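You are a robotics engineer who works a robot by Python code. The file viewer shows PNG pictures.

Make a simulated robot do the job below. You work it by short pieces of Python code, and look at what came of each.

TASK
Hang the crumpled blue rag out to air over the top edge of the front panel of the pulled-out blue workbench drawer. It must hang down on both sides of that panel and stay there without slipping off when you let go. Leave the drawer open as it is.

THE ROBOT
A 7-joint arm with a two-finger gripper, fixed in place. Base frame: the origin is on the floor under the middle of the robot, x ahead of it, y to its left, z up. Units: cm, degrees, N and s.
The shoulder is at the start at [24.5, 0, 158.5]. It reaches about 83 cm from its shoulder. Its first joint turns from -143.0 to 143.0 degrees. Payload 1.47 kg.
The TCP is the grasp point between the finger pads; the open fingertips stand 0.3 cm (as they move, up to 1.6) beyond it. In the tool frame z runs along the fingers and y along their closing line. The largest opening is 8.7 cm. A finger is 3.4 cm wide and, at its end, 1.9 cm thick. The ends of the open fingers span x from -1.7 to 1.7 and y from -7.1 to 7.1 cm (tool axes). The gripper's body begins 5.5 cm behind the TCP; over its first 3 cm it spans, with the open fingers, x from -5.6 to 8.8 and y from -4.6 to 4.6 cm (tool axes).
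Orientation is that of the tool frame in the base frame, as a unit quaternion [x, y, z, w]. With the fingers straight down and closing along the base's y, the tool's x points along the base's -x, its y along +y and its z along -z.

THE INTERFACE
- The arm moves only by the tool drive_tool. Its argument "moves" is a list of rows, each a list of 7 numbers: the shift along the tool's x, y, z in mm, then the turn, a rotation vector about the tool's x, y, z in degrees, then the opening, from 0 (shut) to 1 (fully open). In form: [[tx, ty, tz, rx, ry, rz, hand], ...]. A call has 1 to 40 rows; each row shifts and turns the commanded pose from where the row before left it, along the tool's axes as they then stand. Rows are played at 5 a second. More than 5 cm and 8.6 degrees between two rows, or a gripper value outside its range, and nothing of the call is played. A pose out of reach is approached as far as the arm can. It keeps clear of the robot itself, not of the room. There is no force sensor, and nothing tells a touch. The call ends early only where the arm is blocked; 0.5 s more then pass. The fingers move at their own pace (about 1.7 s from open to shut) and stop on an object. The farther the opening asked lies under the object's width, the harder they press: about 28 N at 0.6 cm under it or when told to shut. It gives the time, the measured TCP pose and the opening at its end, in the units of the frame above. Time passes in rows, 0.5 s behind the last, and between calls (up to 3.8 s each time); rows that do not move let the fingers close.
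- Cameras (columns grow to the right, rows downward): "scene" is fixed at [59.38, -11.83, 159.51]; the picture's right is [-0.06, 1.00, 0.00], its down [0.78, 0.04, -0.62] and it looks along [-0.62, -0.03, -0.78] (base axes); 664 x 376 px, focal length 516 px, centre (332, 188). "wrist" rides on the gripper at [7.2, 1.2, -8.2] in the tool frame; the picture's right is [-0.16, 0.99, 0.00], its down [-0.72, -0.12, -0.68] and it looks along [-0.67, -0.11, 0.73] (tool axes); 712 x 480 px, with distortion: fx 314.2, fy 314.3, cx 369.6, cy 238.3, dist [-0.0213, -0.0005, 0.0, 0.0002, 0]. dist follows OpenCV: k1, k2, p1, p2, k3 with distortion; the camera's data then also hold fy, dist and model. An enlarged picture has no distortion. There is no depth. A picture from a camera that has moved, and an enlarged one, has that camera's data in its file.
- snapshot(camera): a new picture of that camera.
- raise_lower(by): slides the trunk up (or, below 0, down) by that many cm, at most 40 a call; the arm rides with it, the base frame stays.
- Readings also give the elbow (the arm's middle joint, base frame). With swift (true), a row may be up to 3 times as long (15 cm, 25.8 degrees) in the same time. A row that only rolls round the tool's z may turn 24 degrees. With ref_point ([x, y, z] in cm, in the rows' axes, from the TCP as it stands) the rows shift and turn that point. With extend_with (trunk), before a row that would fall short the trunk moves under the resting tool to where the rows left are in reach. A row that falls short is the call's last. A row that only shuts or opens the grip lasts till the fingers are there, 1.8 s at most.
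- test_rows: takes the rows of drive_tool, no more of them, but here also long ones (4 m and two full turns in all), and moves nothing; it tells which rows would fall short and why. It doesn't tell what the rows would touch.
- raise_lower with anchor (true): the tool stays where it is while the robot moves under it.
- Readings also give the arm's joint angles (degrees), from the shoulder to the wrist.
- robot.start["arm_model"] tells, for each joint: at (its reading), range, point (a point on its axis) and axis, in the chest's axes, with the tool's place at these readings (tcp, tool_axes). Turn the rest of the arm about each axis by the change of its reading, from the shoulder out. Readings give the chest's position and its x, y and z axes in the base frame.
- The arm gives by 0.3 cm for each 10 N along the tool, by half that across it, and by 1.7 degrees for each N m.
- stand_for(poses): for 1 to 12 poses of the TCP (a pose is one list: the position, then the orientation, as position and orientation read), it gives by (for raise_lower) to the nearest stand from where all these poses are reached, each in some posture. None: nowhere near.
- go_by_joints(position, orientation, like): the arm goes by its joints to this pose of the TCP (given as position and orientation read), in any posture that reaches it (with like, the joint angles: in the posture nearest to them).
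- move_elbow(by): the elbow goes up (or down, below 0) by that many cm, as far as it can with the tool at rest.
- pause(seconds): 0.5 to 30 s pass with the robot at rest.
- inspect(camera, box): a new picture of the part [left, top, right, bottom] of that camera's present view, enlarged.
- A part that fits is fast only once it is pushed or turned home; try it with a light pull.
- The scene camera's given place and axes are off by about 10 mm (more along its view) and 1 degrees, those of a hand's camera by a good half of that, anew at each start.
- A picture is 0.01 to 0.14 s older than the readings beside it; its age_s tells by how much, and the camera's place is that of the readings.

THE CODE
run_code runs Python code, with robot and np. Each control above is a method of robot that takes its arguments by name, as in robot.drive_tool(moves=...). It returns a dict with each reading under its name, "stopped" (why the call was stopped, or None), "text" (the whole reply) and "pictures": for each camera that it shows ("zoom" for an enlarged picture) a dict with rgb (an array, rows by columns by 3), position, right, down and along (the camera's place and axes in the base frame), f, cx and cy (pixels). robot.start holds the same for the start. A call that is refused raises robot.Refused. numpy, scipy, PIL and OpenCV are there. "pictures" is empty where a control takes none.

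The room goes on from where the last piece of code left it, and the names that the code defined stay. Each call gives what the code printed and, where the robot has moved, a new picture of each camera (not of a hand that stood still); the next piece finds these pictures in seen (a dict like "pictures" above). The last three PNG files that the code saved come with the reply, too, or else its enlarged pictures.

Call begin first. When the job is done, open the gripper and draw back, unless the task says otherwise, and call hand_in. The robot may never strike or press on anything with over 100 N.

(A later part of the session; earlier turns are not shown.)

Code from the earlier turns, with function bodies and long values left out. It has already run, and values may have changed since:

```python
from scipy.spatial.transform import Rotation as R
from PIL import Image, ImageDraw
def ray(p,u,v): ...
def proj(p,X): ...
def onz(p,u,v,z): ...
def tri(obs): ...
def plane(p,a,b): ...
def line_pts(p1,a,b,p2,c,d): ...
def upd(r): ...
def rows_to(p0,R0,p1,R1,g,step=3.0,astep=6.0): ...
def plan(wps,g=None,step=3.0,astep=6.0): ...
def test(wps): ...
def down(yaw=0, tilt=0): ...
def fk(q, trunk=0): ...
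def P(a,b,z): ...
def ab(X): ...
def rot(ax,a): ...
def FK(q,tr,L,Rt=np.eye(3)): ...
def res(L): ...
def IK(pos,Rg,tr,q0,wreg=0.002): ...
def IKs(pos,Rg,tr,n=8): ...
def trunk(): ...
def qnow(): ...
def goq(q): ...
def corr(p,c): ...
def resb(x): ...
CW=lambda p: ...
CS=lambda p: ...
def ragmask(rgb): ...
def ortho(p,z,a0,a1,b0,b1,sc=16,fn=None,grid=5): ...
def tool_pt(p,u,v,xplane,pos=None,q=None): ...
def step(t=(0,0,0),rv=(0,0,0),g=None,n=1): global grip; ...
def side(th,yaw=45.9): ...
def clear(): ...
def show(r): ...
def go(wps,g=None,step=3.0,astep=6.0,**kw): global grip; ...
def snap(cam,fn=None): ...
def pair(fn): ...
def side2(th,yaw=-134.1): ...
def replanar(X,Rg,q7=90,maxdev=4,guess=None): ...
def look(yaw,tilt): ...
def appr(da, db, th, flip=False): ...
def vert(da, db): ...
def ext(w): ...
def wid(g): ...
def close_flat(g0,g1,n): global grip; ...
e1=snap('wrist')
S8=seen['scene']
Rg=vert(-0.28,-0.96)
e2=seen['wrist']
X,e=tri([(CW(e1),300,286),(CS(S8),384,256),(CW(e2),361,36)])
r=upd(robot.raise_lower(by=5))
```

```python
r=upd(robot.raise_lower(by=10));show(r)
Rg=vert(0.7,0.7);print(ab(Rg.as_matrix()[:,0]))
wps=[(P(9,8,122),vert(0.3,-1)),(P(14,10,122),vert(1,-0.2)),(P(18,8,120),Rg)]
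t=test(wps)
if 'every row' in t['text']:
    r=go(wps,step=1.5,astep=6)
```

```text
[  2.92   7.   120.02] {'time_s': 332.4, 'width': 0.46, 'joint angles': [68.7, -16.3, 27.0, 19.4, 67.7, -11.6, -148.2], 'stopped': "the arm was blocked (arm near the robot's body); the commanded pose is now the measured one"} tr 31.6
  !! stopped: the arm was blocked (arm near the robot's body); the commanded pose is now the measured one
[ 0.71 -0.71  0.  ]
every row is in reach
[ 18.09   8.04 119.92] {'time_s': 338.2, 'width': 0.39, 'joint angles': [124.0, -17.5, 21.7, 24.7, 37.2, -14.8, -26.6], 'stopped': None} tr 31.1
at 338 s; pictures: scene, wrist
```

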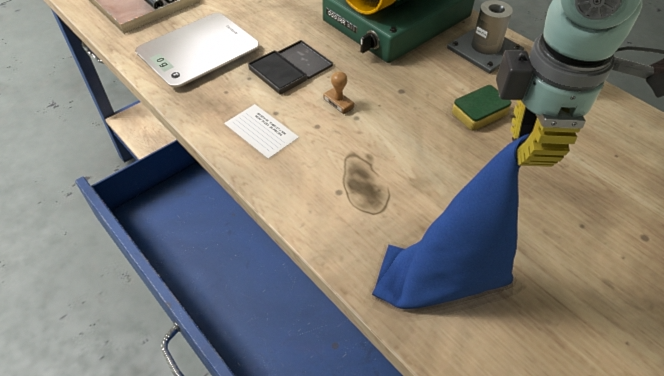

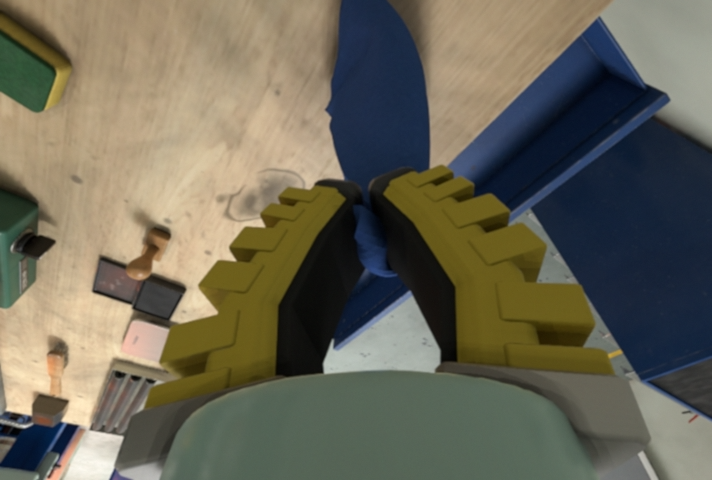

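```python
r=go([(P(22,3,116),Rg)],step=1.5)
r=upd(robot.raise_lower(by=-8));show(r)
r=go([(P(26,-2,107),Rg)],step=1.5)
r=upd(robot.raise_lower(by=-8));show(r)
r=go([(P(29,-5,100),Rg)],step=1.5)
r=upd(robot.raise_lower(by=-6.5));show(r)
```

```text
[ 22.13   2.9  116.07] {'time_s': 340.0, 'width': 0.39, 'joint angles': [106.0, -17.0, 13.9, 18.0, 45.4, -8.2, -37.2], 'stopped': None} tr 31.1
[ 22.17   2.86 107.96] {'time_s': 341.6, 'width': 0.39, 'joint angles': [105.9, -16.7, 13.6, 17.7, 45.7, -8.1, -38.3], 'stopped': None} tr 23.7
[ 25.92  -1.88 107.16] {'time_s': 343.1, 'width': 0.39, 'joint angles': [69.3, -17.5, 0.3, 13.2, 63.2, -0.1, -42.8], 'stopped': None} tr 23.7
[25.91 -1.88 99.26] {'time_s': 344.6, 'width': 0.39, 'joint angles': [72.6, -17.8, 1.6, 13.7, 54.9, -0.8, -35.7], 'stopped': None} tr 15.4
[ 29.01  -4.92 100.04] {'time_s': 346.3, 'width': 0.39, 'joint angles': [55.2, -17.3, -7.0, 10.3, 36.6, 4.8, -12.8], 'stopped': None} tr 15.4
[29.09 -4.91 93.55] {'time_s': 347.6, 'width': 0.39, 'joint angles': [57.8, -17.4, -5.8, 10.3, 32.2, 4.5, -9.3], 'stopped': None} tr 8.8
at 348 s; pictures: scene, wrist
```

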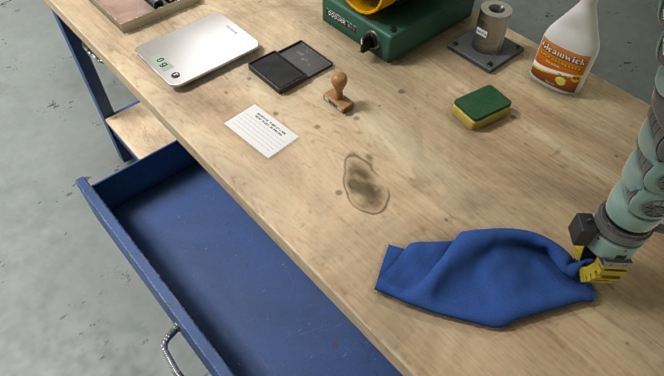

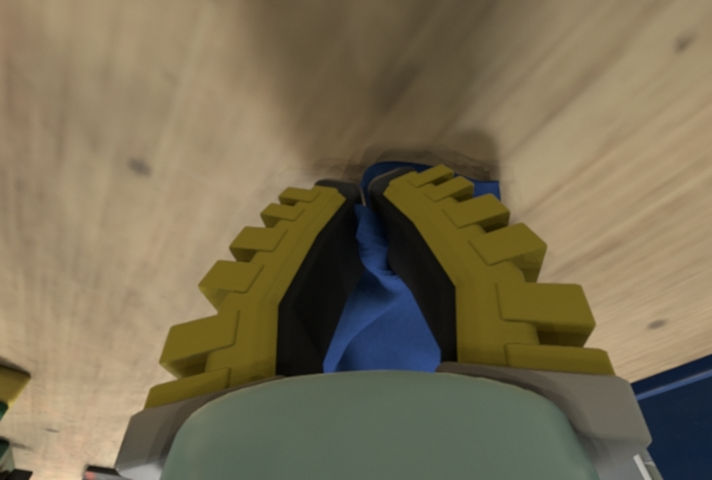

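```python
r=upd(robot.raise_lower(by=-4,anchor=True));show(r)
r=go([(P(33,-9,93.5),Rg)],step=1.2)
r=step(g=0.7);r=step(n=1)
r=upd(robot.raise_lower(by=16));show(r)
r=go([(P(29,-4,110),Rg*R.from_euler('y',12,degrees=True))],g=1.0)
f1=snap('wrist');ortho(CW(f1),91,-5,42,-15,30,fn='o1.png')
z=robot.inspect(camera='scene',box=[360,200,664,376]);Image.fromarray(z['pictures']['zoom']['rgb']).save('z.png')
```

```text
[28.96 -5.08 93.49] {'time_s': 349.0, 'width': 0.39, 'joint angles': [73.4, -22.6, 0.7, 17.1, 27.6, -0.4, -10.4], 'stopped': None} tr 5.1
[33.19 -8.9  93.43] {'time_s': 350.9, 'width': 0.39, 'joint angles': [60.2, -20.0, -7.5, 9.8, 19.6, 7.6, -2.4], 'stopped': None} tr 5.1
[ 33.17  -8.81 109.29] {'time_s': 354.7, 'width': 6.22, 'joint angles': [61.0, -20.6, -7.3, 10.6, 19.2, 7.1, -2.8], 'stopped': None} tr 20.6
[ 29.11  -4.   110.19] {'time_s': 355.9, 'width': 8.68, 'joint angles': [93.0, -22.8, 13.1, 21.2, 29.0, -9.5, -7.6], 'stopped': None} tr 20.7
at 356 s; pictures: scene, wrist, o1.png, z.png
```

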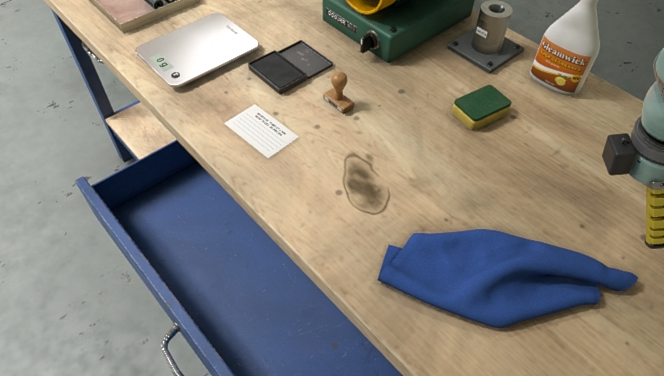

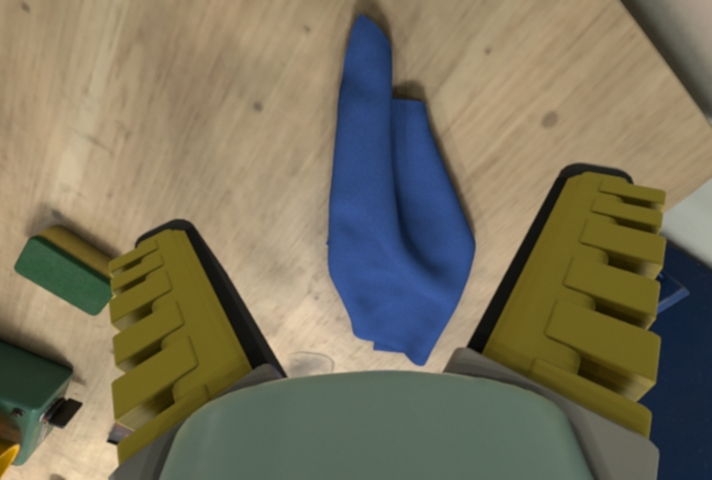

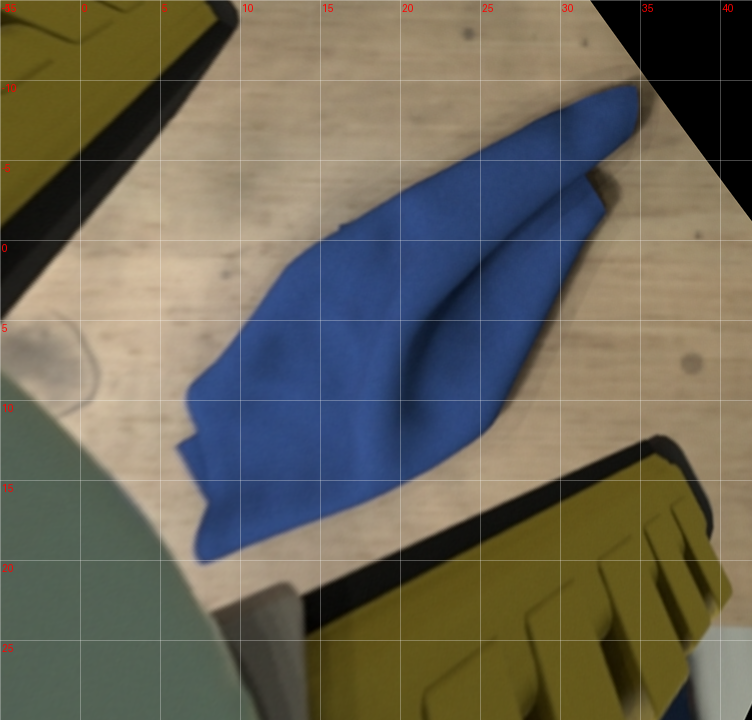

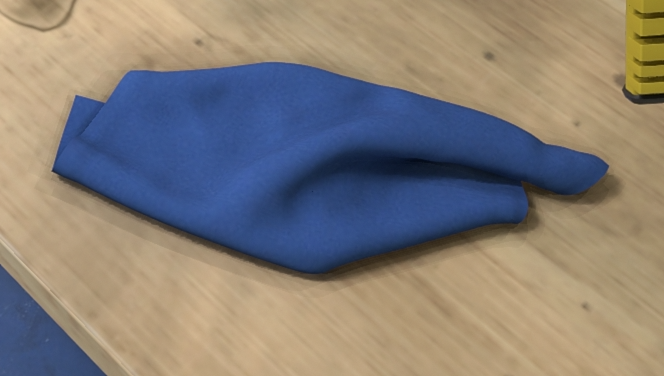

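```python
Rg=vert(0.6,0.8)
r=go([(P(32.2,-7.8,109.5),Rg)],g=0.6)
r=upd(robot.raise_lower(by=-15));show(r)
r=go([(P(32.2,-7.8,90.55+ext(5.4)),Rg)],step=0.7)
snap('wrist','a.png')
r=close_flat(0.6,0.0,7)
```

```text
[ 32.28  -7.85 109.6 ] {'time_s': 357.3, 'width': 5.29, 'joint angles': [59.0, -21.2, -8.2, 12.5, 28.1, 5.3, -3.6], 'stopped': None} tr 20.9
[32.14 -7.92 94.77] {'time_s': 359.7, 'width': 5.29, 'joint angles': [59.9, -21.0, -7.6, 12.3, 26.7, 5.3, -2.1], 'stopped': None} tr 6.2
[32.1  -7.73 91.64] {'time_s': 361.1, 'width': 5.29, 'joint angles': [55.3, -16.2, -8.5, 6.0, 24.3, 9.4, 7.3], 'stopped': None} tr 5.6
[32.23 -7.69 91.81] {'time_s': 369.3, 'width': 0.81, 'joint angles': [56.0, -17.0, -8.4, 7.1, 24.9, 8.6, 5.5], 'stopped': None} tr 5.6
at 369 s; pictures: scene, wrist, a.png
```

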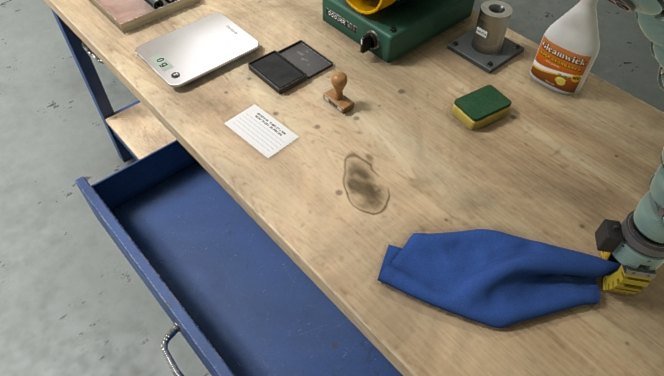

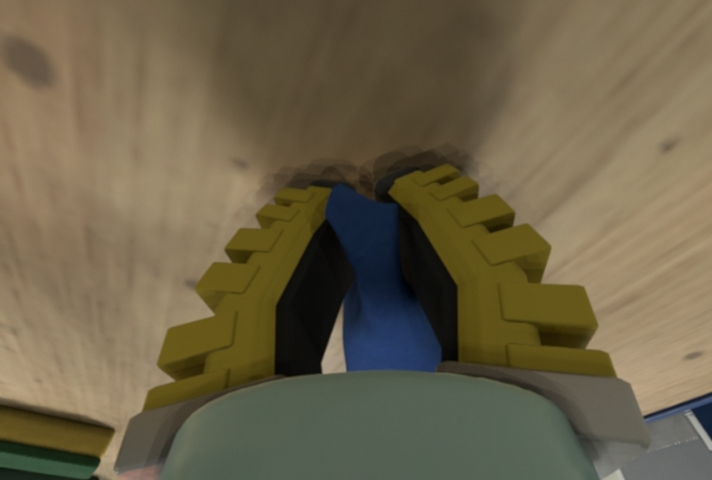

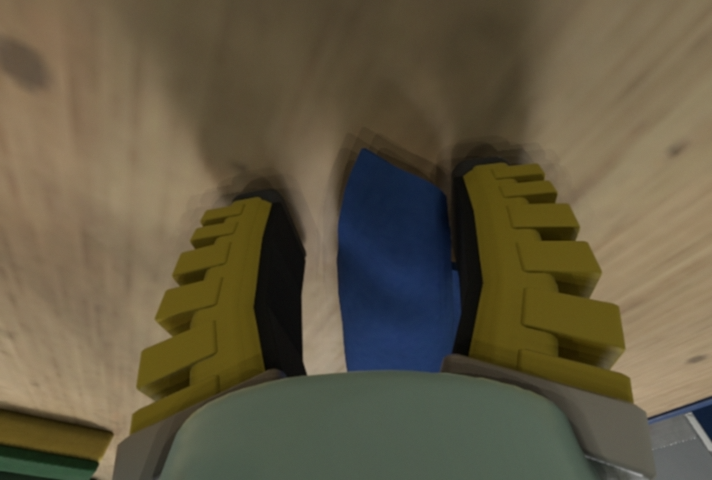

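```python
r=upd(robot.raise_lower(by=12));show(r)
r=go([(P(25,3,106),Rg)],step=1.5)
r=upd(robot.raise_lower(by=18));show(r)
r=replanar(P(18,14,128),vert(1,0.3),maxdev=8,guess=np.array([60,-18,0,28,0,-20,0.]))
pair('a.png')
r=go([(P(15,31,132),vert(1,0))],step=1.5)
r=upd(robot.pause(seconds=1))
```

```text
[ 32.15  -7.85 103.91] {'time_s': 371.3, 'width': 0.81, 'joint angles': [58.2, -17.0, -7.4, 7.0, 22.2, 8.5, 7.4], 'stopped': None} tr 17.9
[ 24.88   3.29 105.97] {'time_s': 373.7, 'width': 0.81, 'joint angles': [93.9, -21.6, 10.4, 22.4, 20.9, -8.1, 2.8], 'stopped': None} tr 17.9
[ 25.01   3.16 123.77] {'time_s': 376.1, 'width': 0.01, 'joint angles': [93.5, -21.4, 9.9, 22.0, 21.3, -7.9, 1.8], 'stopped': None} tr 36.0
target [ 60.13 -20.52   1.21  31.05   1.29 -20.87   2.2 ] err 0.0 dev 1.0 zmin 123.7
refused it found no way there; nothing moved
[ 14.77  30.91 132.16] {'time_s': 380.8, 'width': 0.01, 'joint angles': [65.6, -10.2, -28.1, 31.8, -46.1, -27.8, -51.8], 'stopped': None} tr 35.8
at 382 s; pictures: scene, wrist, a.png
```

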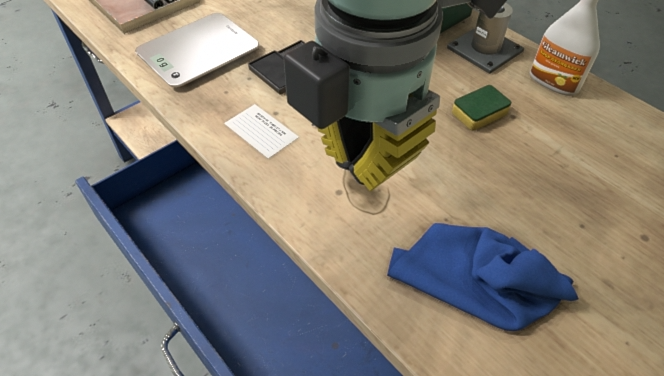

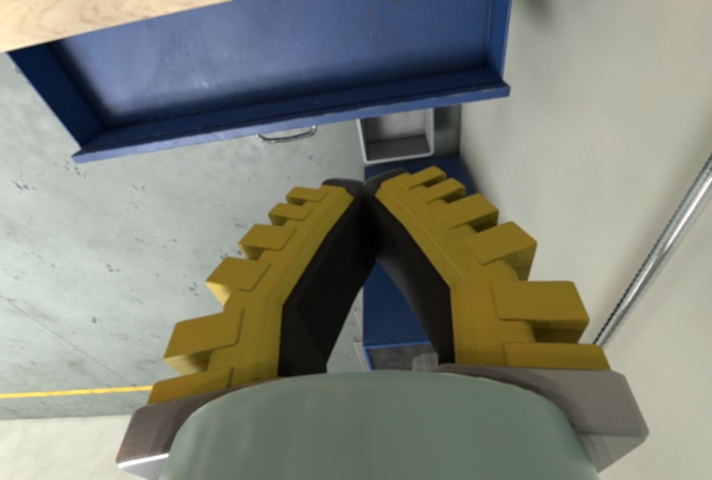

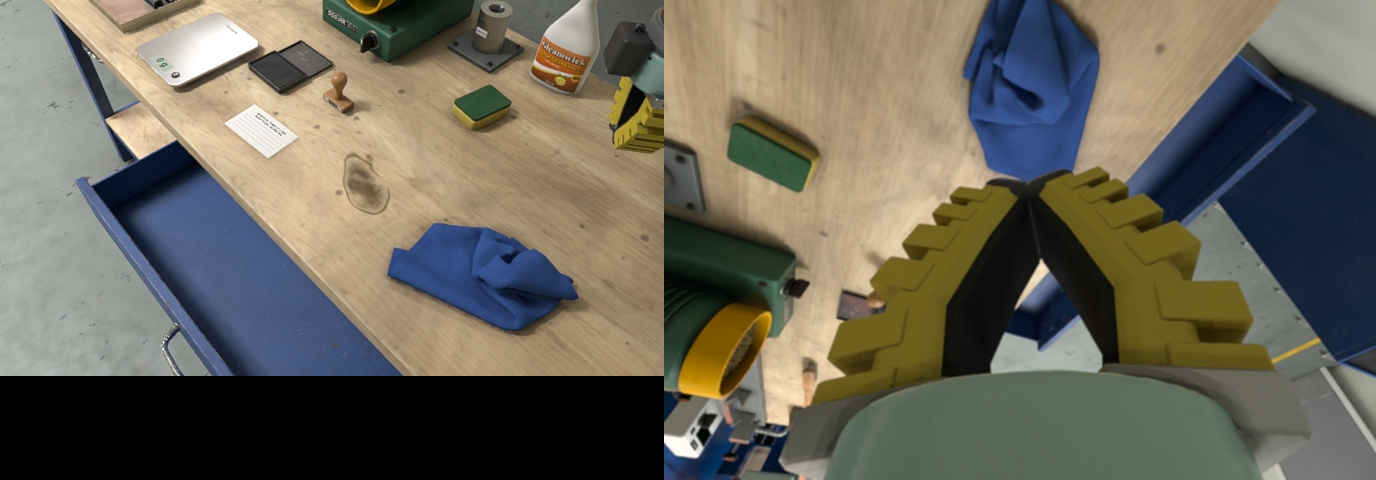

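```python
r=upd(robot.raise_lower(by=-16));show(r)
r=replanar(P(8,12,108),down(46,12),maxdev=14,guess=np.array([60,-15,10,25,10,-20,-100.]))
r=step(g=1.0);r=step(n=1)
g1=snap('wrist');ortho(CW(g1),91,-5,42,-15,30,fn='o1.png')
z=robot.inspect(camera='scene',box=[370,200,600,350]);Image.fromarray(z['pictures']['zoom']['rgb']).save('z.png')
```

```text
[ 14.9   30.92 116.25] {'time_s': 384.2, 'width': 0.01, 'joint angles': [66.5, -10.3, -27.9, 31.7, -45.7, -27.6, -52.0], 'stopped': None} tr 20.0
target [ 66.22 -17.28  13.84  25.03   6.61 -15.06 -94.48] err 0.0 dev 3.8 zmin 108.0
[  8.04  11.93 108.06] {'time_s': 387.5, 'width': 0.01, 'joint angles': [66.3, -17.4, 14.2, 25.1, 7.2, -15.1, -94.2], 'stopped': None} tr 19.8
at 389 s; pictures: scene, wrist, o1.png, z.png
```

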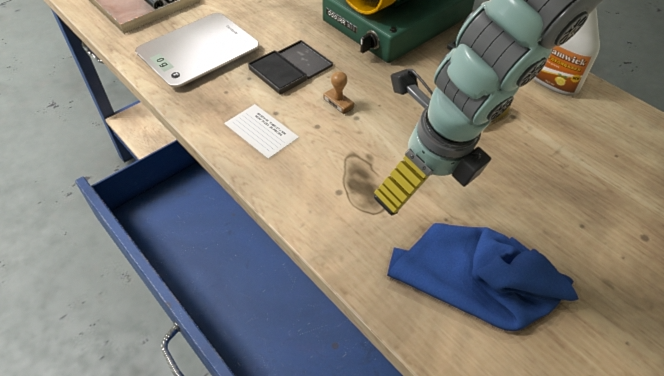

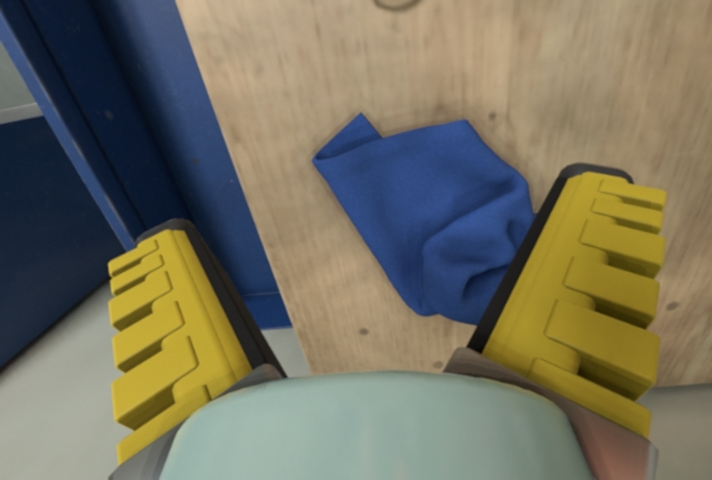

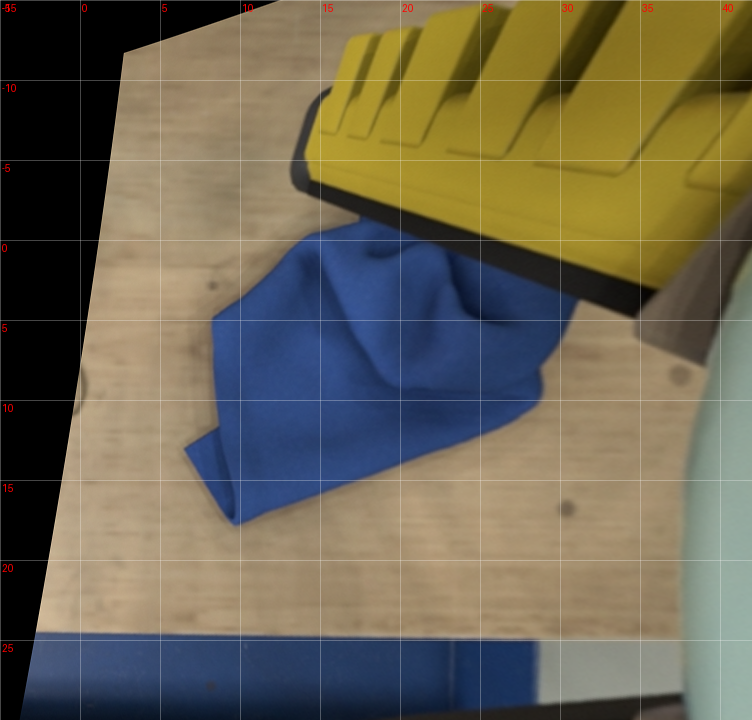

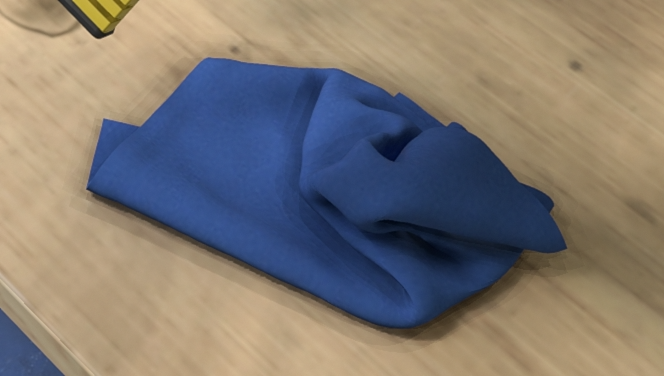

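```python
S9=seen['scene']
for nm,o in dict(corner=[(CW(g1),361,113),(CS(S9),406,248)],f1=[(CW(g1),314,160),(CS(S9),388,276)],f2=[(CW(g1),466,120),(CS(S9),436,223)]).items():
    X,e=tri(o);print(nm,ab(X),e)
print(ab(tri([(CW(g1),361,113),(CS(S9),394,248)])[0]))
for th in (40,55):
  Rg=appr(1,0.1,th,True)
  for tr in (-3,2,6):
    print(th,tr,[q.round(0).tolist() for q in IKs(P(9.5,8.3,92.5),Rg,tr,5)])
```

```text
corner [ 7.28 12.46 90.77] [0.9, 0.9]
f1 [ 9.63 17.62 90.97] [0.03, 0.03]
f2 [ 8.18  4.99 91.3 ] [0.07, 0.07]
[ 6.59 13.06 90.42]
40 -3 [[-78.0, 6.0, -30.0, -17.0, 79.0, 34.0, -75.0], [14.0, -23.0, 20.0, 18.0, -29.0, 15.0, -73.0], [-133.0, -7.0, -31.0, 15.0, -109.0, -28.0, 45.0], [65.0, 11.0, 32.0, -14.0, 52.0, -24.0, 46.0], [127.0, -2.0, 22.0, 21.0, 50.0, -39.0, 98.0]]
40 2 [[-6.0, -19.0, 6.0, 13.0, 153.0, -16.0, 95.0], [48.0, 3.0, 23.0, -10.0, -92.0, 28.0, -121.0], [-141.0, 14.0, -22.0, -10.0, -57.0, -24.0, 103.0], [87.0, 10.0, 23.0, -8.0, 47.0, -23.0, 57.0], [5.0, -19.0, 11.0, 13.0, -34.0, 17.0, -80.0]]
40 6 [[17.0, -9.0, 13.0, 0.0, 132.0, -25.0, 84.0], [-17.0, -6.0, 1.0, -7.0, 164.0, -29.0, 75.0], [-57.0, -8.0, -12.0, -1.0, -159.0, -25.0, 75.0], [-55.0, -7.0, -12.0, -3.0, 21.0, 27.0, -104.0]]
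55 -3 [[22.0, -4.0, 20.0, -9.0, 111.0, -37.0, 67.0], [-119.0, 0.0, -27.0, 1.0, 79.0, 35.0, -105.0], [-141.0, 2.0, -24.0, 6.0, -83.0, -36.0, 70.0], [-21.0, -20.0, 1.0, 11.0, -16.0, 24.0, -94.0]]
55 2 []
55 6 []
at 389 s; pictures: none, as the robot has not moved
```

```python
Rg=vert(0.1,1)
r=replanar(P(15.2,7.8,109),Rg,maxdev=14,guess=np.array([60,-18,5,25,5,-15,70.]))
if r is None:
    r=go([(P(18,10,109),down(-44)),(P(15.2,7.8,109),Rg)],astep=8)
r=step(g=0.75)
r=upd(robot.raise_lower(by=-13));show(r)
```

```text
target [ 58.33 -20.96  11.39  26.46  15.25 -14.04  79.13] err 0.0 dev 0.6 zmin 108.0
refused it found no way there; nothing moved
[ 15.29   7.64 108.86] {'time_s': 394.0, 'width': 8.73, 'joint angles': [122.7, -16.5, 24.1, 24.9, 41.1, -15.6, 15.2], 'stopped': None} tr 19.6
[15.35  7.66 95.8 ] {'time_s': 396.9, 'width': 6.6, 'joint angles': [121.9, -16.5, 23.4, 24.7, 40.4, -15.6, 15.2], 'stopped': None} tr 6.9
at 397 s; pictures: scene, wrist
```

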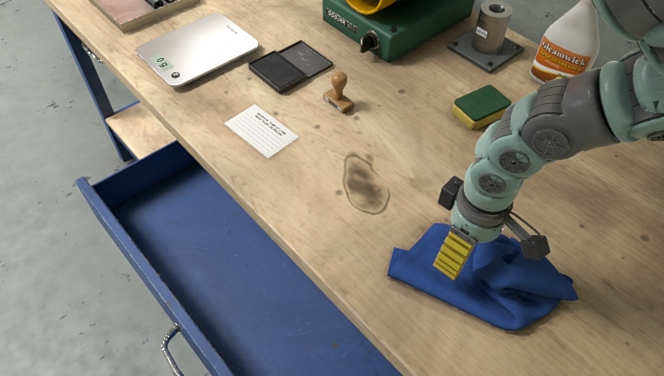

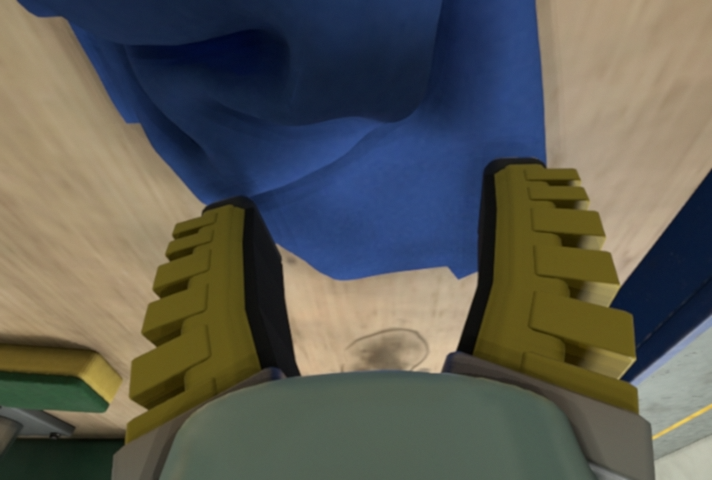

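```python
r=go([(P(15.2,7.8,92.8),Rg)],step=0.8)
z0=r['position'][2]
for i in range(1,9):
    r=step((0,0,2));print(i,round(z0-0.2*i,2),ab(r['position']),r['width'])
    if r['position'][2]-(z0-0.2*i)>0.12: break
```

```text
[15.33  7.73 92.78] {'time_s': 398.1, 'width': 6.6, 'joint angles': [116.0, -14.5, 16.9, 21.7, 35.3, -14.6, 9.9], 'stopped': None} tr 6.9
1 92.58 [15.31  7.78 92.55] 6.63
2 92.38 [15.15  7.75 92.38] 6.63
3 92.18 [15.17  7.75 92.29] 6.63
4 91.98 [15.22  7.83 92.12] 6.7
at 400 s; pictures: scene, wrist
```

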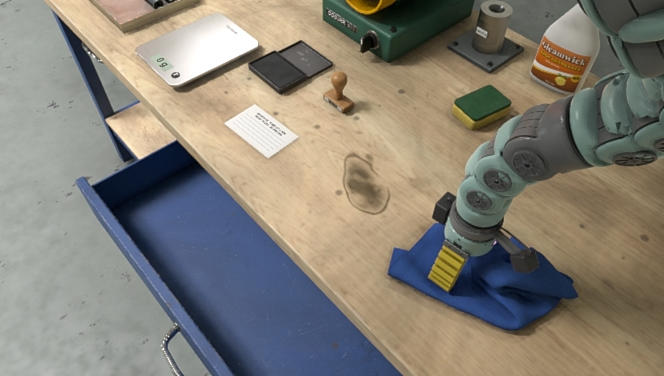

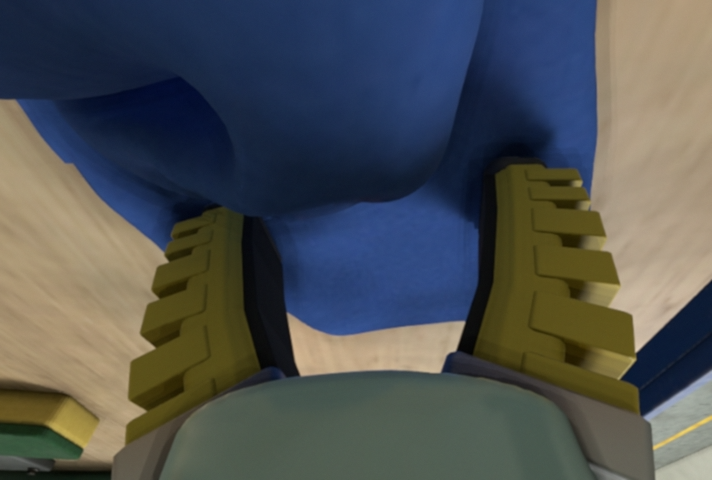

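```python
zc=r['position'][2]
R1=R.from_euler('z',42,degrees=True)*Rg;R2=R.from_euler('z',84,degrees=True)*Rg
print(ab(R2.as_matrix()[:,0]))
t=test([(P(15.2,13,zc),R1),(P(15,19,zc),R2),(P(15,22.6,zc),R2)])
if 'every row' in t['text']:
    r=go([(P(15.2,13,zc),R1),(P(15,19,zc),R2)],step=0.8,astep=4)
```

```text
[ 0.01 -1.    0.  ]
every row is in reach
[15.04 18.96 92.18] {'time_s': 404.8, 'width': 6.67, 'joint angles': [75.1, -13.0, 1.4, 23.7, 1.8, -18.7, -29.4], 'stopped': None} tr 6.9
at 405 s; pictures: scene, wrist
```

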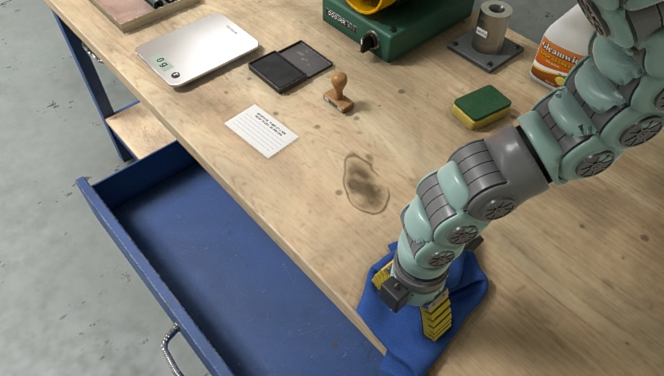

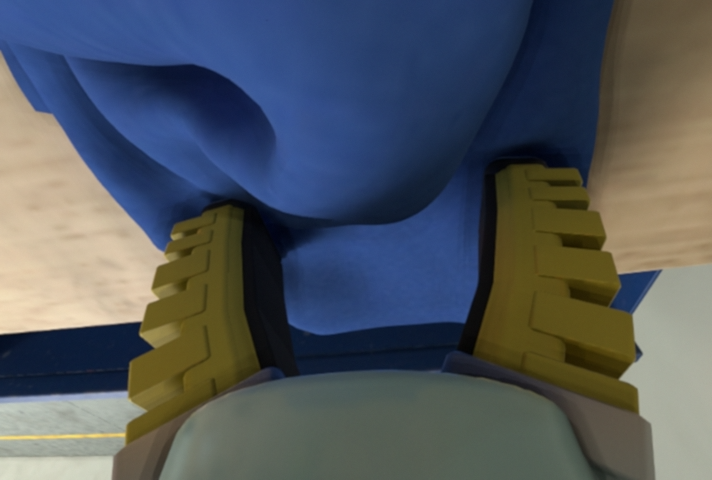

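```python
r=go([(P(15,22.8,r['position'][2]),R2)],step=0.8)
r=go([(P(15,22.8,97),R2)],step=1.0)
r=upd(robot.raise_lower(by=12));show(r)
r=replanar(P(12,34,110),side(20),q7=-90,maxdev=10)
h1=snap('wrist');ortho(CW(h1),90.8,0,35,5,40,sc=20,fn='o1.png')
```

```text
[14.73 22.97 92.13] {'time_s': 406.3, 'width': 6.67, 'joint angles': [75.5, -11.1, -1.2, 23.3, -2.0, -19.9, -31.3], 'stopped': None} tr 6.9
[15.16 22.63 96.97] {'time_s': 407.8, 'width': 6.62, 'joint angles': [73.0, -14.0, -2.6, 28.8, -3.8, -24.4, -31.0], 'stopped': None} tr 6.9
[ 15.13  22.71 108.93] {'time_s': 409.8, 'width': 6.62, 'joint angles': [73.4, -14.0, -2.8, 28.8, -4.1, -24.4, -31.6], 'stopped': None} tr 18.8
target [ 53.4   -0.28   1.66  21.62  -0.04 -35.12 -99.84] err 0.0 dev 1.8 zmin 107.6
[ 11.95  34.12 109.91] {'time_s': 412.0, 'width': 6.62, 'joint angles': [50.9, -0.2, 3.1, 21.4, 3.6, -34.9, -97.6], 'stopped': None} tr 18.8
at 412 s; pictures: scene, wrist, o1.png
```

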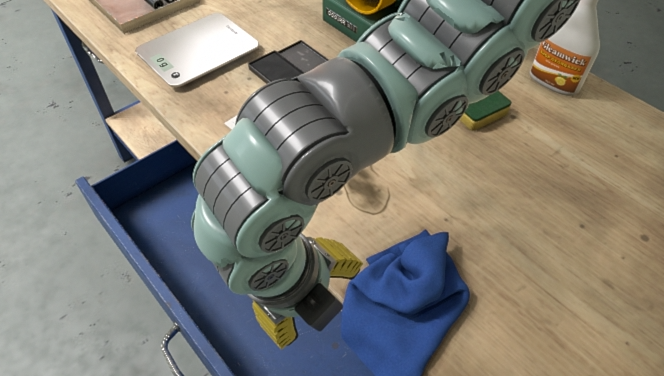

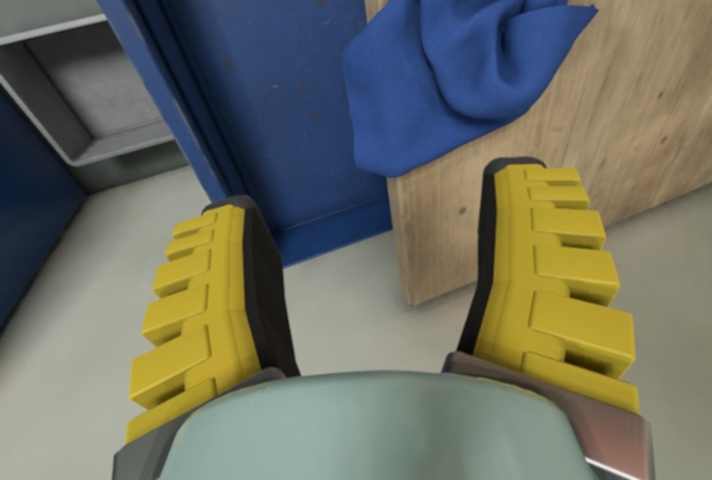

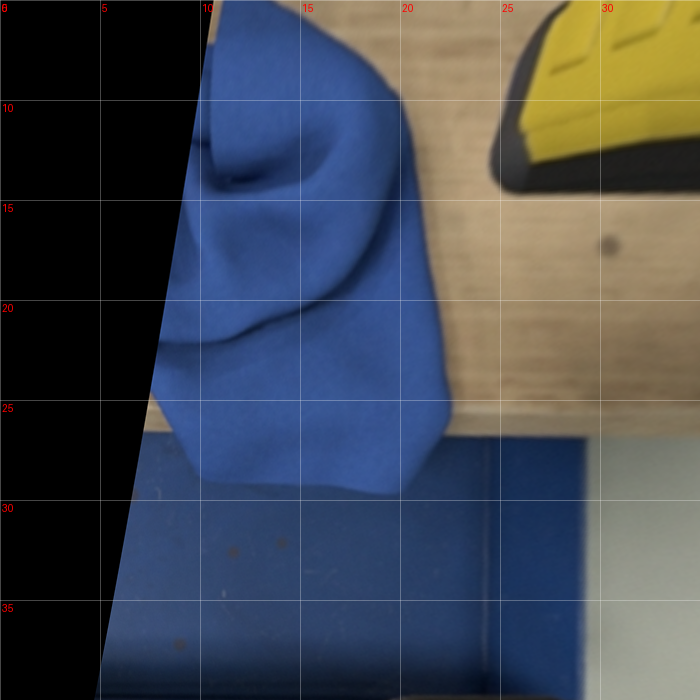

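```python
r=step(g=0.55)
r=replanar(P(15,35,117),side(62),maxdev=8,guess=np.array([48,14,0,3,0,-38,-92.]))
if r is None:
    print('no')
for th in (35,50,60):
  for flip in (False,True):
    Rs=appr(-1,0,th,flip)
    for tr in (-20,-15,-10,-5):
        sol=IKs(P(31,43.6,90.5),Rs,tr,4)
        if sol: print(th,flip,tr,[q.round(0).tolist() for q in sol[:2]])
```

```text
target [ 47.43  15.45  -0.15   2.19  -3.18 -38.32 -92.72] err 1.9 dev 2.3 zmin 109.7
no
35 False -20 [[-44.0, 36.0, 36.0, -16.0, -58.0, -21.0, -120.0], [41.0, 6.0, -36.0, 15.0, -97.0, -38.0, -156.0]]
35 False -15 [[-123.0, -24.0, 36.0, 8.0, 148.0, -30.0, -106.0], [-58.0, 5.0, 36.0, 11.0, 49.0, -39.0, -124.0]]
35 False -10 [[124.0, -9.0, -28.0, -6.0, -153.0, -34.0, -132.0], [20.0, 10.0, -16.0, 13.0, 126.0, 36.0, 39.0]]
35 False -5 [[-17.0, 19.0, 8.0, -4.0, 164.0, 24.0, 55.0], [24.0, 16.0, -14.0, 0.0, -42.0, -28.0, -119.0]]
35 True -20 [[39.0, 36.0, -36.0, -16.0, 7.0, -22.0, 66.0]]
35 True -15 [[-59.0, 4.0, 36.0, 11.0, -131.0, 39.0, -124.0], [122.0, -5.0, -36.0, -11.0, -131.0, -39.0, 56.0]]
35 True -10 [[-59.0, 10.0, 29.0, 4.0, -155.0, 33.0, -134.0], [17.0, 10.0, -14.0, 14.0, 129.0, 37.0, -142.0]]
35 True -5 [[15.0, 19.0, -10.0, -4.0, -34.0, -25.0, 66.0], [-17.0, 19.0, 8.0, -4.0, -16.0, -24.0, 55.0]]
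50 False -20 [[-58.0, 22.0, 30.0, -3.0, -16.0, -33.0, -139.0], [124.0, -23.0, -29.0, 5.0, -20.0, 32.0, 43.0]]
50 False -15 [[-7.0, 26.0, 0.0, -10.0, -29.0, -28.0, -114.0], [32.0, 15.0, -23.0, 4.0, 122.0, 39.0, 56.0]]
50 True -20 [[-63.0, 15.0, 31.0, 4.0, 4.0, -39.0, 39.0]]
50 True -15 [[28.0, 22.0, -21.0, -4.0, -37.0, -34.0, 70.0], [32.0, 15.0, -23.0, 4.0, -58.0, -39.0, 56.0]]
60 False -20 [[17.0, 25.0, -17.0, -5.0, -33.0, -37.0, -112.0], [139.0, -19.0, -18.0, -2.0, -21.0, 39.0, 44.0]]
60 True -20 [[-41.0, 19.0, 18.0, 2.0, -21.0, -39.0, 44.0]]
at 413 s; pictures: scene, wrist
```

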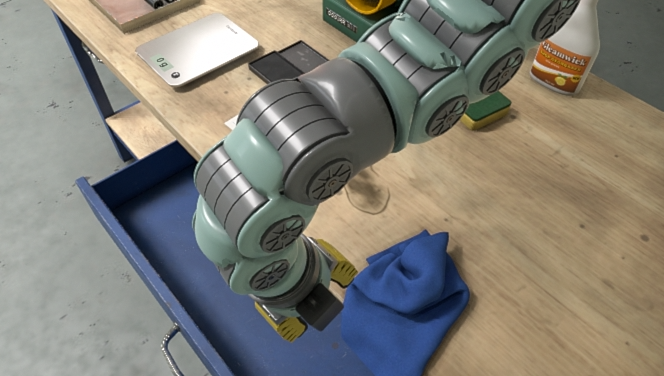

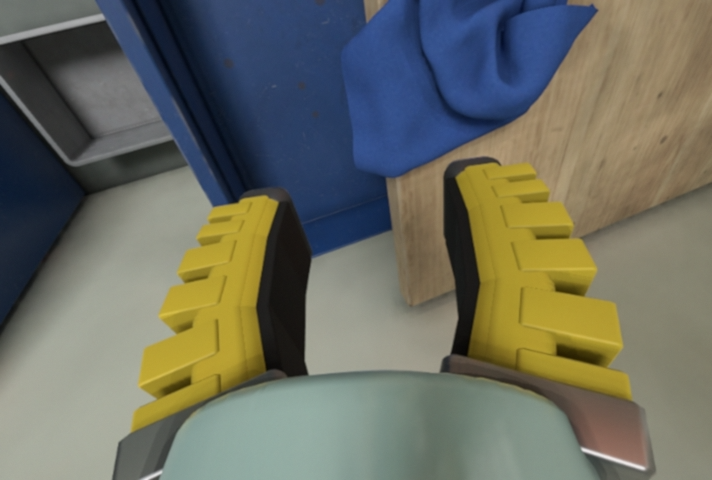

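```python
r=replanar(P(15,35,121),side(62),maxdev=8,guess=np.array([48,14,0,3,0,-38,-92.]))
if r is not None:
    r=upd(robot.raise_lower(by=-27));show(r)
    h2=snap('wrist')
    z=robot.inspect(camera='wrist',box=[260,20,560,300]);Image.fromarray(z['pictures']['zoom']['rgb']).save('z.png')
```

```text
target [ 47.09  19.61   0.06  -2.98  -2.85 -36.29 -92.43] err 0.0 dev 4.0 zmin 109.6
[ 15.05  34.99 120.97] {'time_s': 416.2, 'width': 4.96, 'joint angles': [46.4, 19.3, 0.3, -2.5, -2.5, -36.5, -92.4], 'stopped': None} tr 19.0
[14.92 35.03 94.15] {'time_s': 419.9, 'width': 4.96, 'joint angles': [45.8, 19.7, 0.7, -3.1, -2.3, -36.1, -92.7], 'stopped': None} tr -8.1
at 420 s; pictures: scene, wrist, z.png
```

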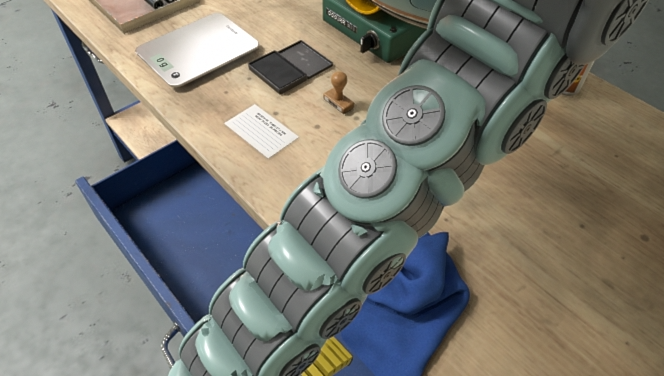

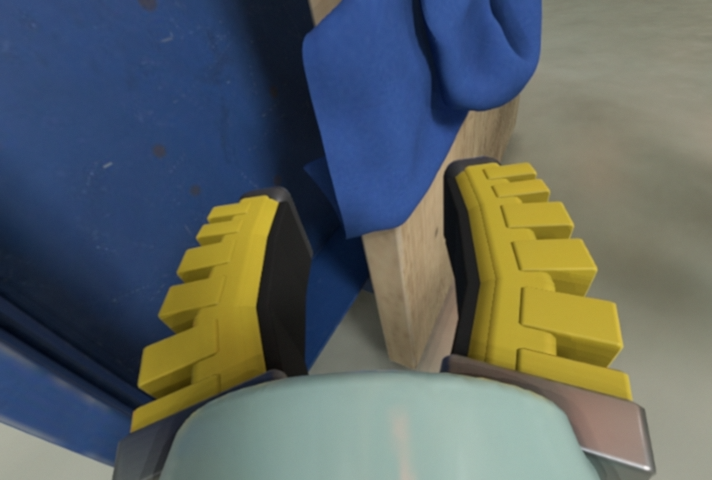

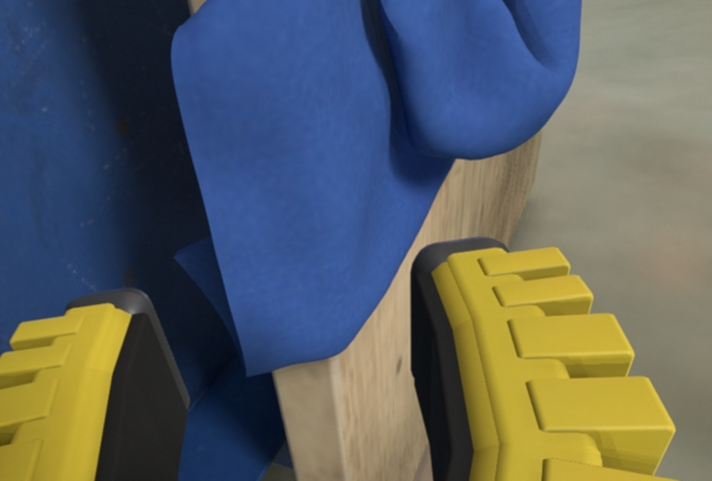

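```python
r=upd(robot.raise_lower(by=-3,anchor=True));show(r)
r=go([(P(18,35,91),side(68))],step=1.2,astep=3)
h3=snap('wrist')
z=robot.inspect(camera='wrist',box=[280,0,560,260]);Image.fromarray(z['pictures']['zoom']['rgb']).save('z.png')
print(ab(tri([(CW(h1),343,52),(CW(h2),304,42)])[0]),ab(tri([(CW(h1),356,167),(CW(h2),346,237)])[0]))
```

```text
[14.93 34.96 93.95] {'time_s': 421.3, 'width': 4.96, 'joint angles': [46.2, 24.2, 0.5, -9.4, -2.6, -32.3, -92.0], 'stopped': None} tr -11.0
[16.72 35.15 92.46] {'time_s': 422.2, 'width': 4.96, 'joint angles': [48.2, 18.7, -1.9, -0.8, -2.0, -39.3, -89.1], 'stopped': None} tr -11.1
  !! out of reach, approached as far as the arm can: row 3 (row 3: joint 6 at its end (1 is at the shoulder); short by 0.8 cm and 2.0 degrees)
[10.57 28.05 87.82] [21.69 29.09 88.  ]
at 422 s; pictures: scene, wrist, z.png
```

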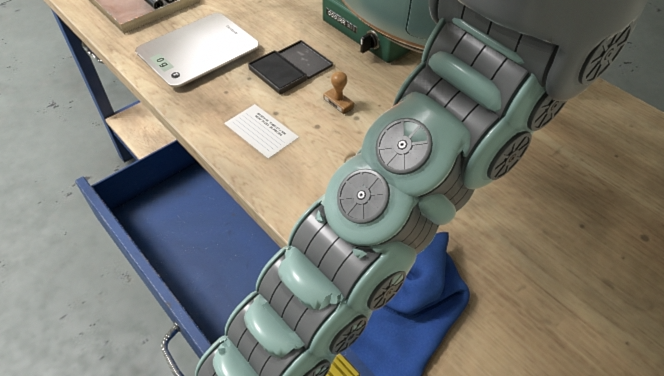

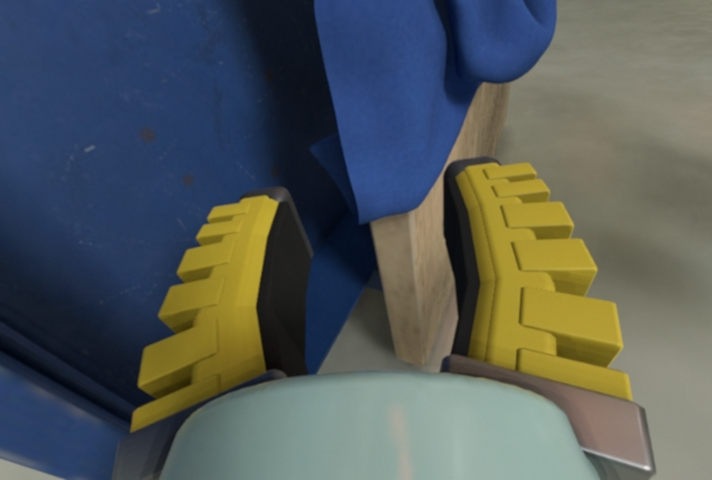

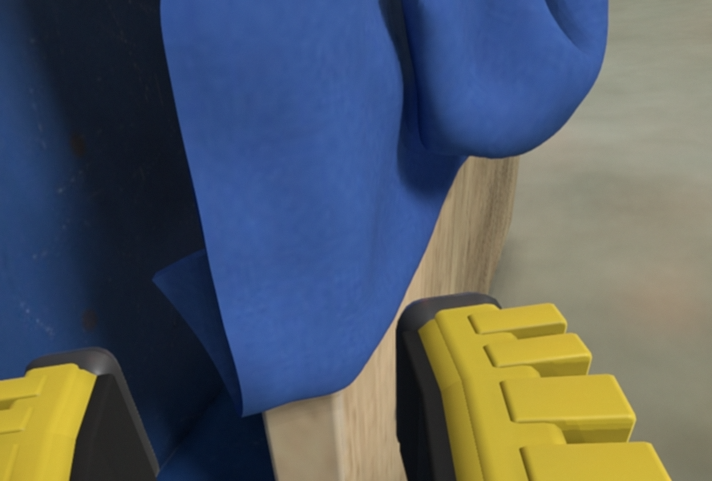

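```python
X,e=tri([(CW(h2),306,167),(CW(h3),309,149)]);print(ab(X),e)
X,e=tri([(CW(h1),356,167),(CW(h2),346,237),(CW(h3),359,224)]);print(ab(X),e)
r=upd(robot.raise_lower(by=-2,anchor=True));show(r)
r=go([(P(15.1,31.5,90.6),side(68)),(P(15.1,29.5,90.0),side(68))],step=1.0,astep=3)
snap('wrist','a.png')
r=go([(P(15.1,27.4,90.1),side(68))],step=0.7)
```

```text
[18.42 26.53 83.79] [0.1, 0.1]
[21.75 29.1  87.99] [0.19, 0.11, 0.09]
[16.76 35.15 92.52] {'time_s': 423.5, 'width': 4.96, 'joint angles': [48.8, 22.6, -2.4, -6.6, -1.0, -35.5, -88.5], 'stopped': None} tr -13.0
[15.15 29.56 89.84] {'time_s': 425.4, 'width': 4.96, 'joint angles': [49.6, 21.7, -1.3, -9.5, -3.5, -31.7, -90.6], 'stopped': None} tr -13.0
[15.08 27.44 90.01] {'time_s': 426.5, 'width': 4.96, 'joint angles': [49.7, 23.0, -1.0, -12.8, -3.4, -28.5, -90.4], 'stopped': None} tr -13.0
at 427 s; pictures: scene, wrist, a.png
```

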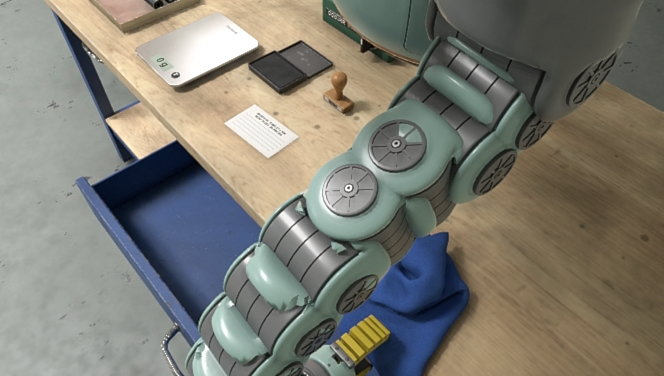

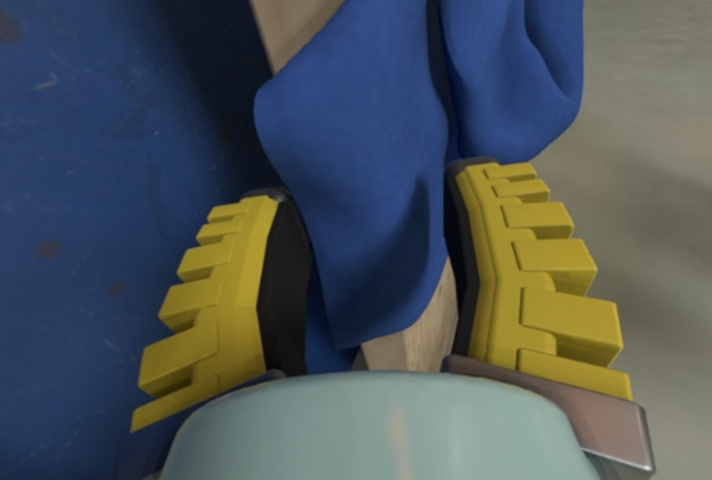

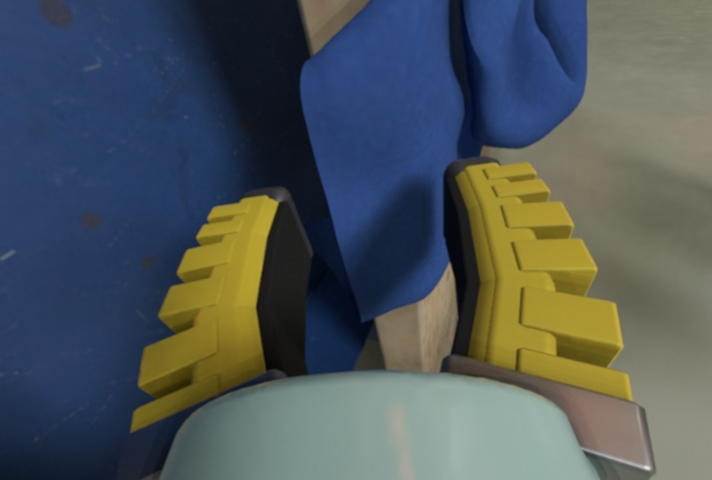

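```python
r=go([(P(15.1,26.9,90.6),side(68)),(P(15.1,26.7,92.3),side(68))],step=0.5)
```

```text
[14.96 26.91 92.4 ] {'time_s': 428.1, 'width': 4.96, 'joint angles': [49.6, 25.5, -1.1, -16.5, -3.4, -26.1, -90.2], 'stopped': None} tr -13.0
at 428 s; pictures: scene, wrist
```

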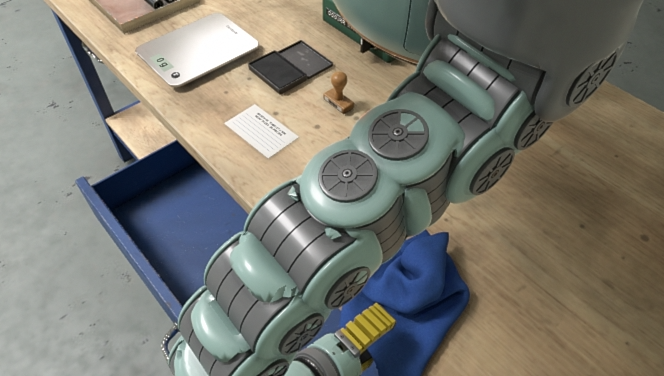

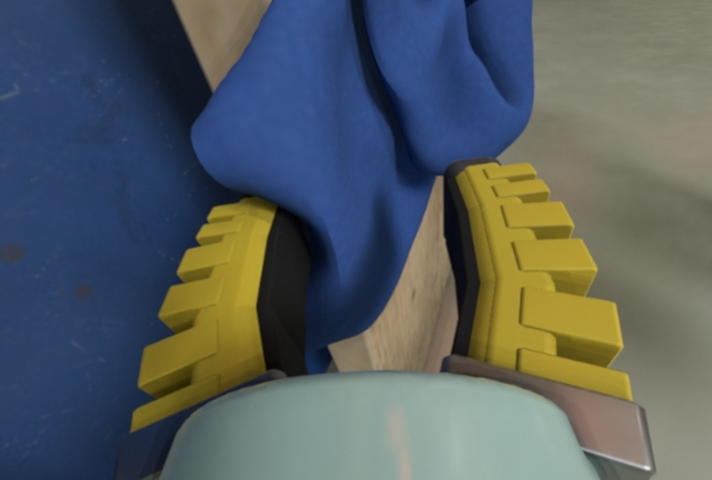

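```python
r=go([(P(15.1,27.5,91.8),side(68))],step=0.4,g=0.3)
r=step(g=0.0);r=step(n=1);show(r)
snap('wrist','a.png')
r=go([(P(15.1,29.3,91.8),side(68))],step=0.5)
```

```text
[15.09 27.14 91.74] {'time_s': 429.1, 'width': 2.74, 'joint angles': [49.4, 24.8, -1.3, -15.4, -3.1, -27.0, -90.1], 'stopped': None} tr -13.0
[15.09 27.14 91.74] {'time_s': 430.3, 'width': 0.0, 'joint angles': [49.4, 24.8, -1.3, -15.4, -3.1, -27.0, -90.1], 'stopped': None} tr -13.0
[15.09 29.34 91.85] {'time_s': 432.0, 'width': 0.0, 'joint angles': [49.3, 24.1, -1.2, -12.6, -2.9, -30.0, -90.3], 'stopped': None} tr -13.0
at 432 s; pictures: scene, wrist, a.png
```

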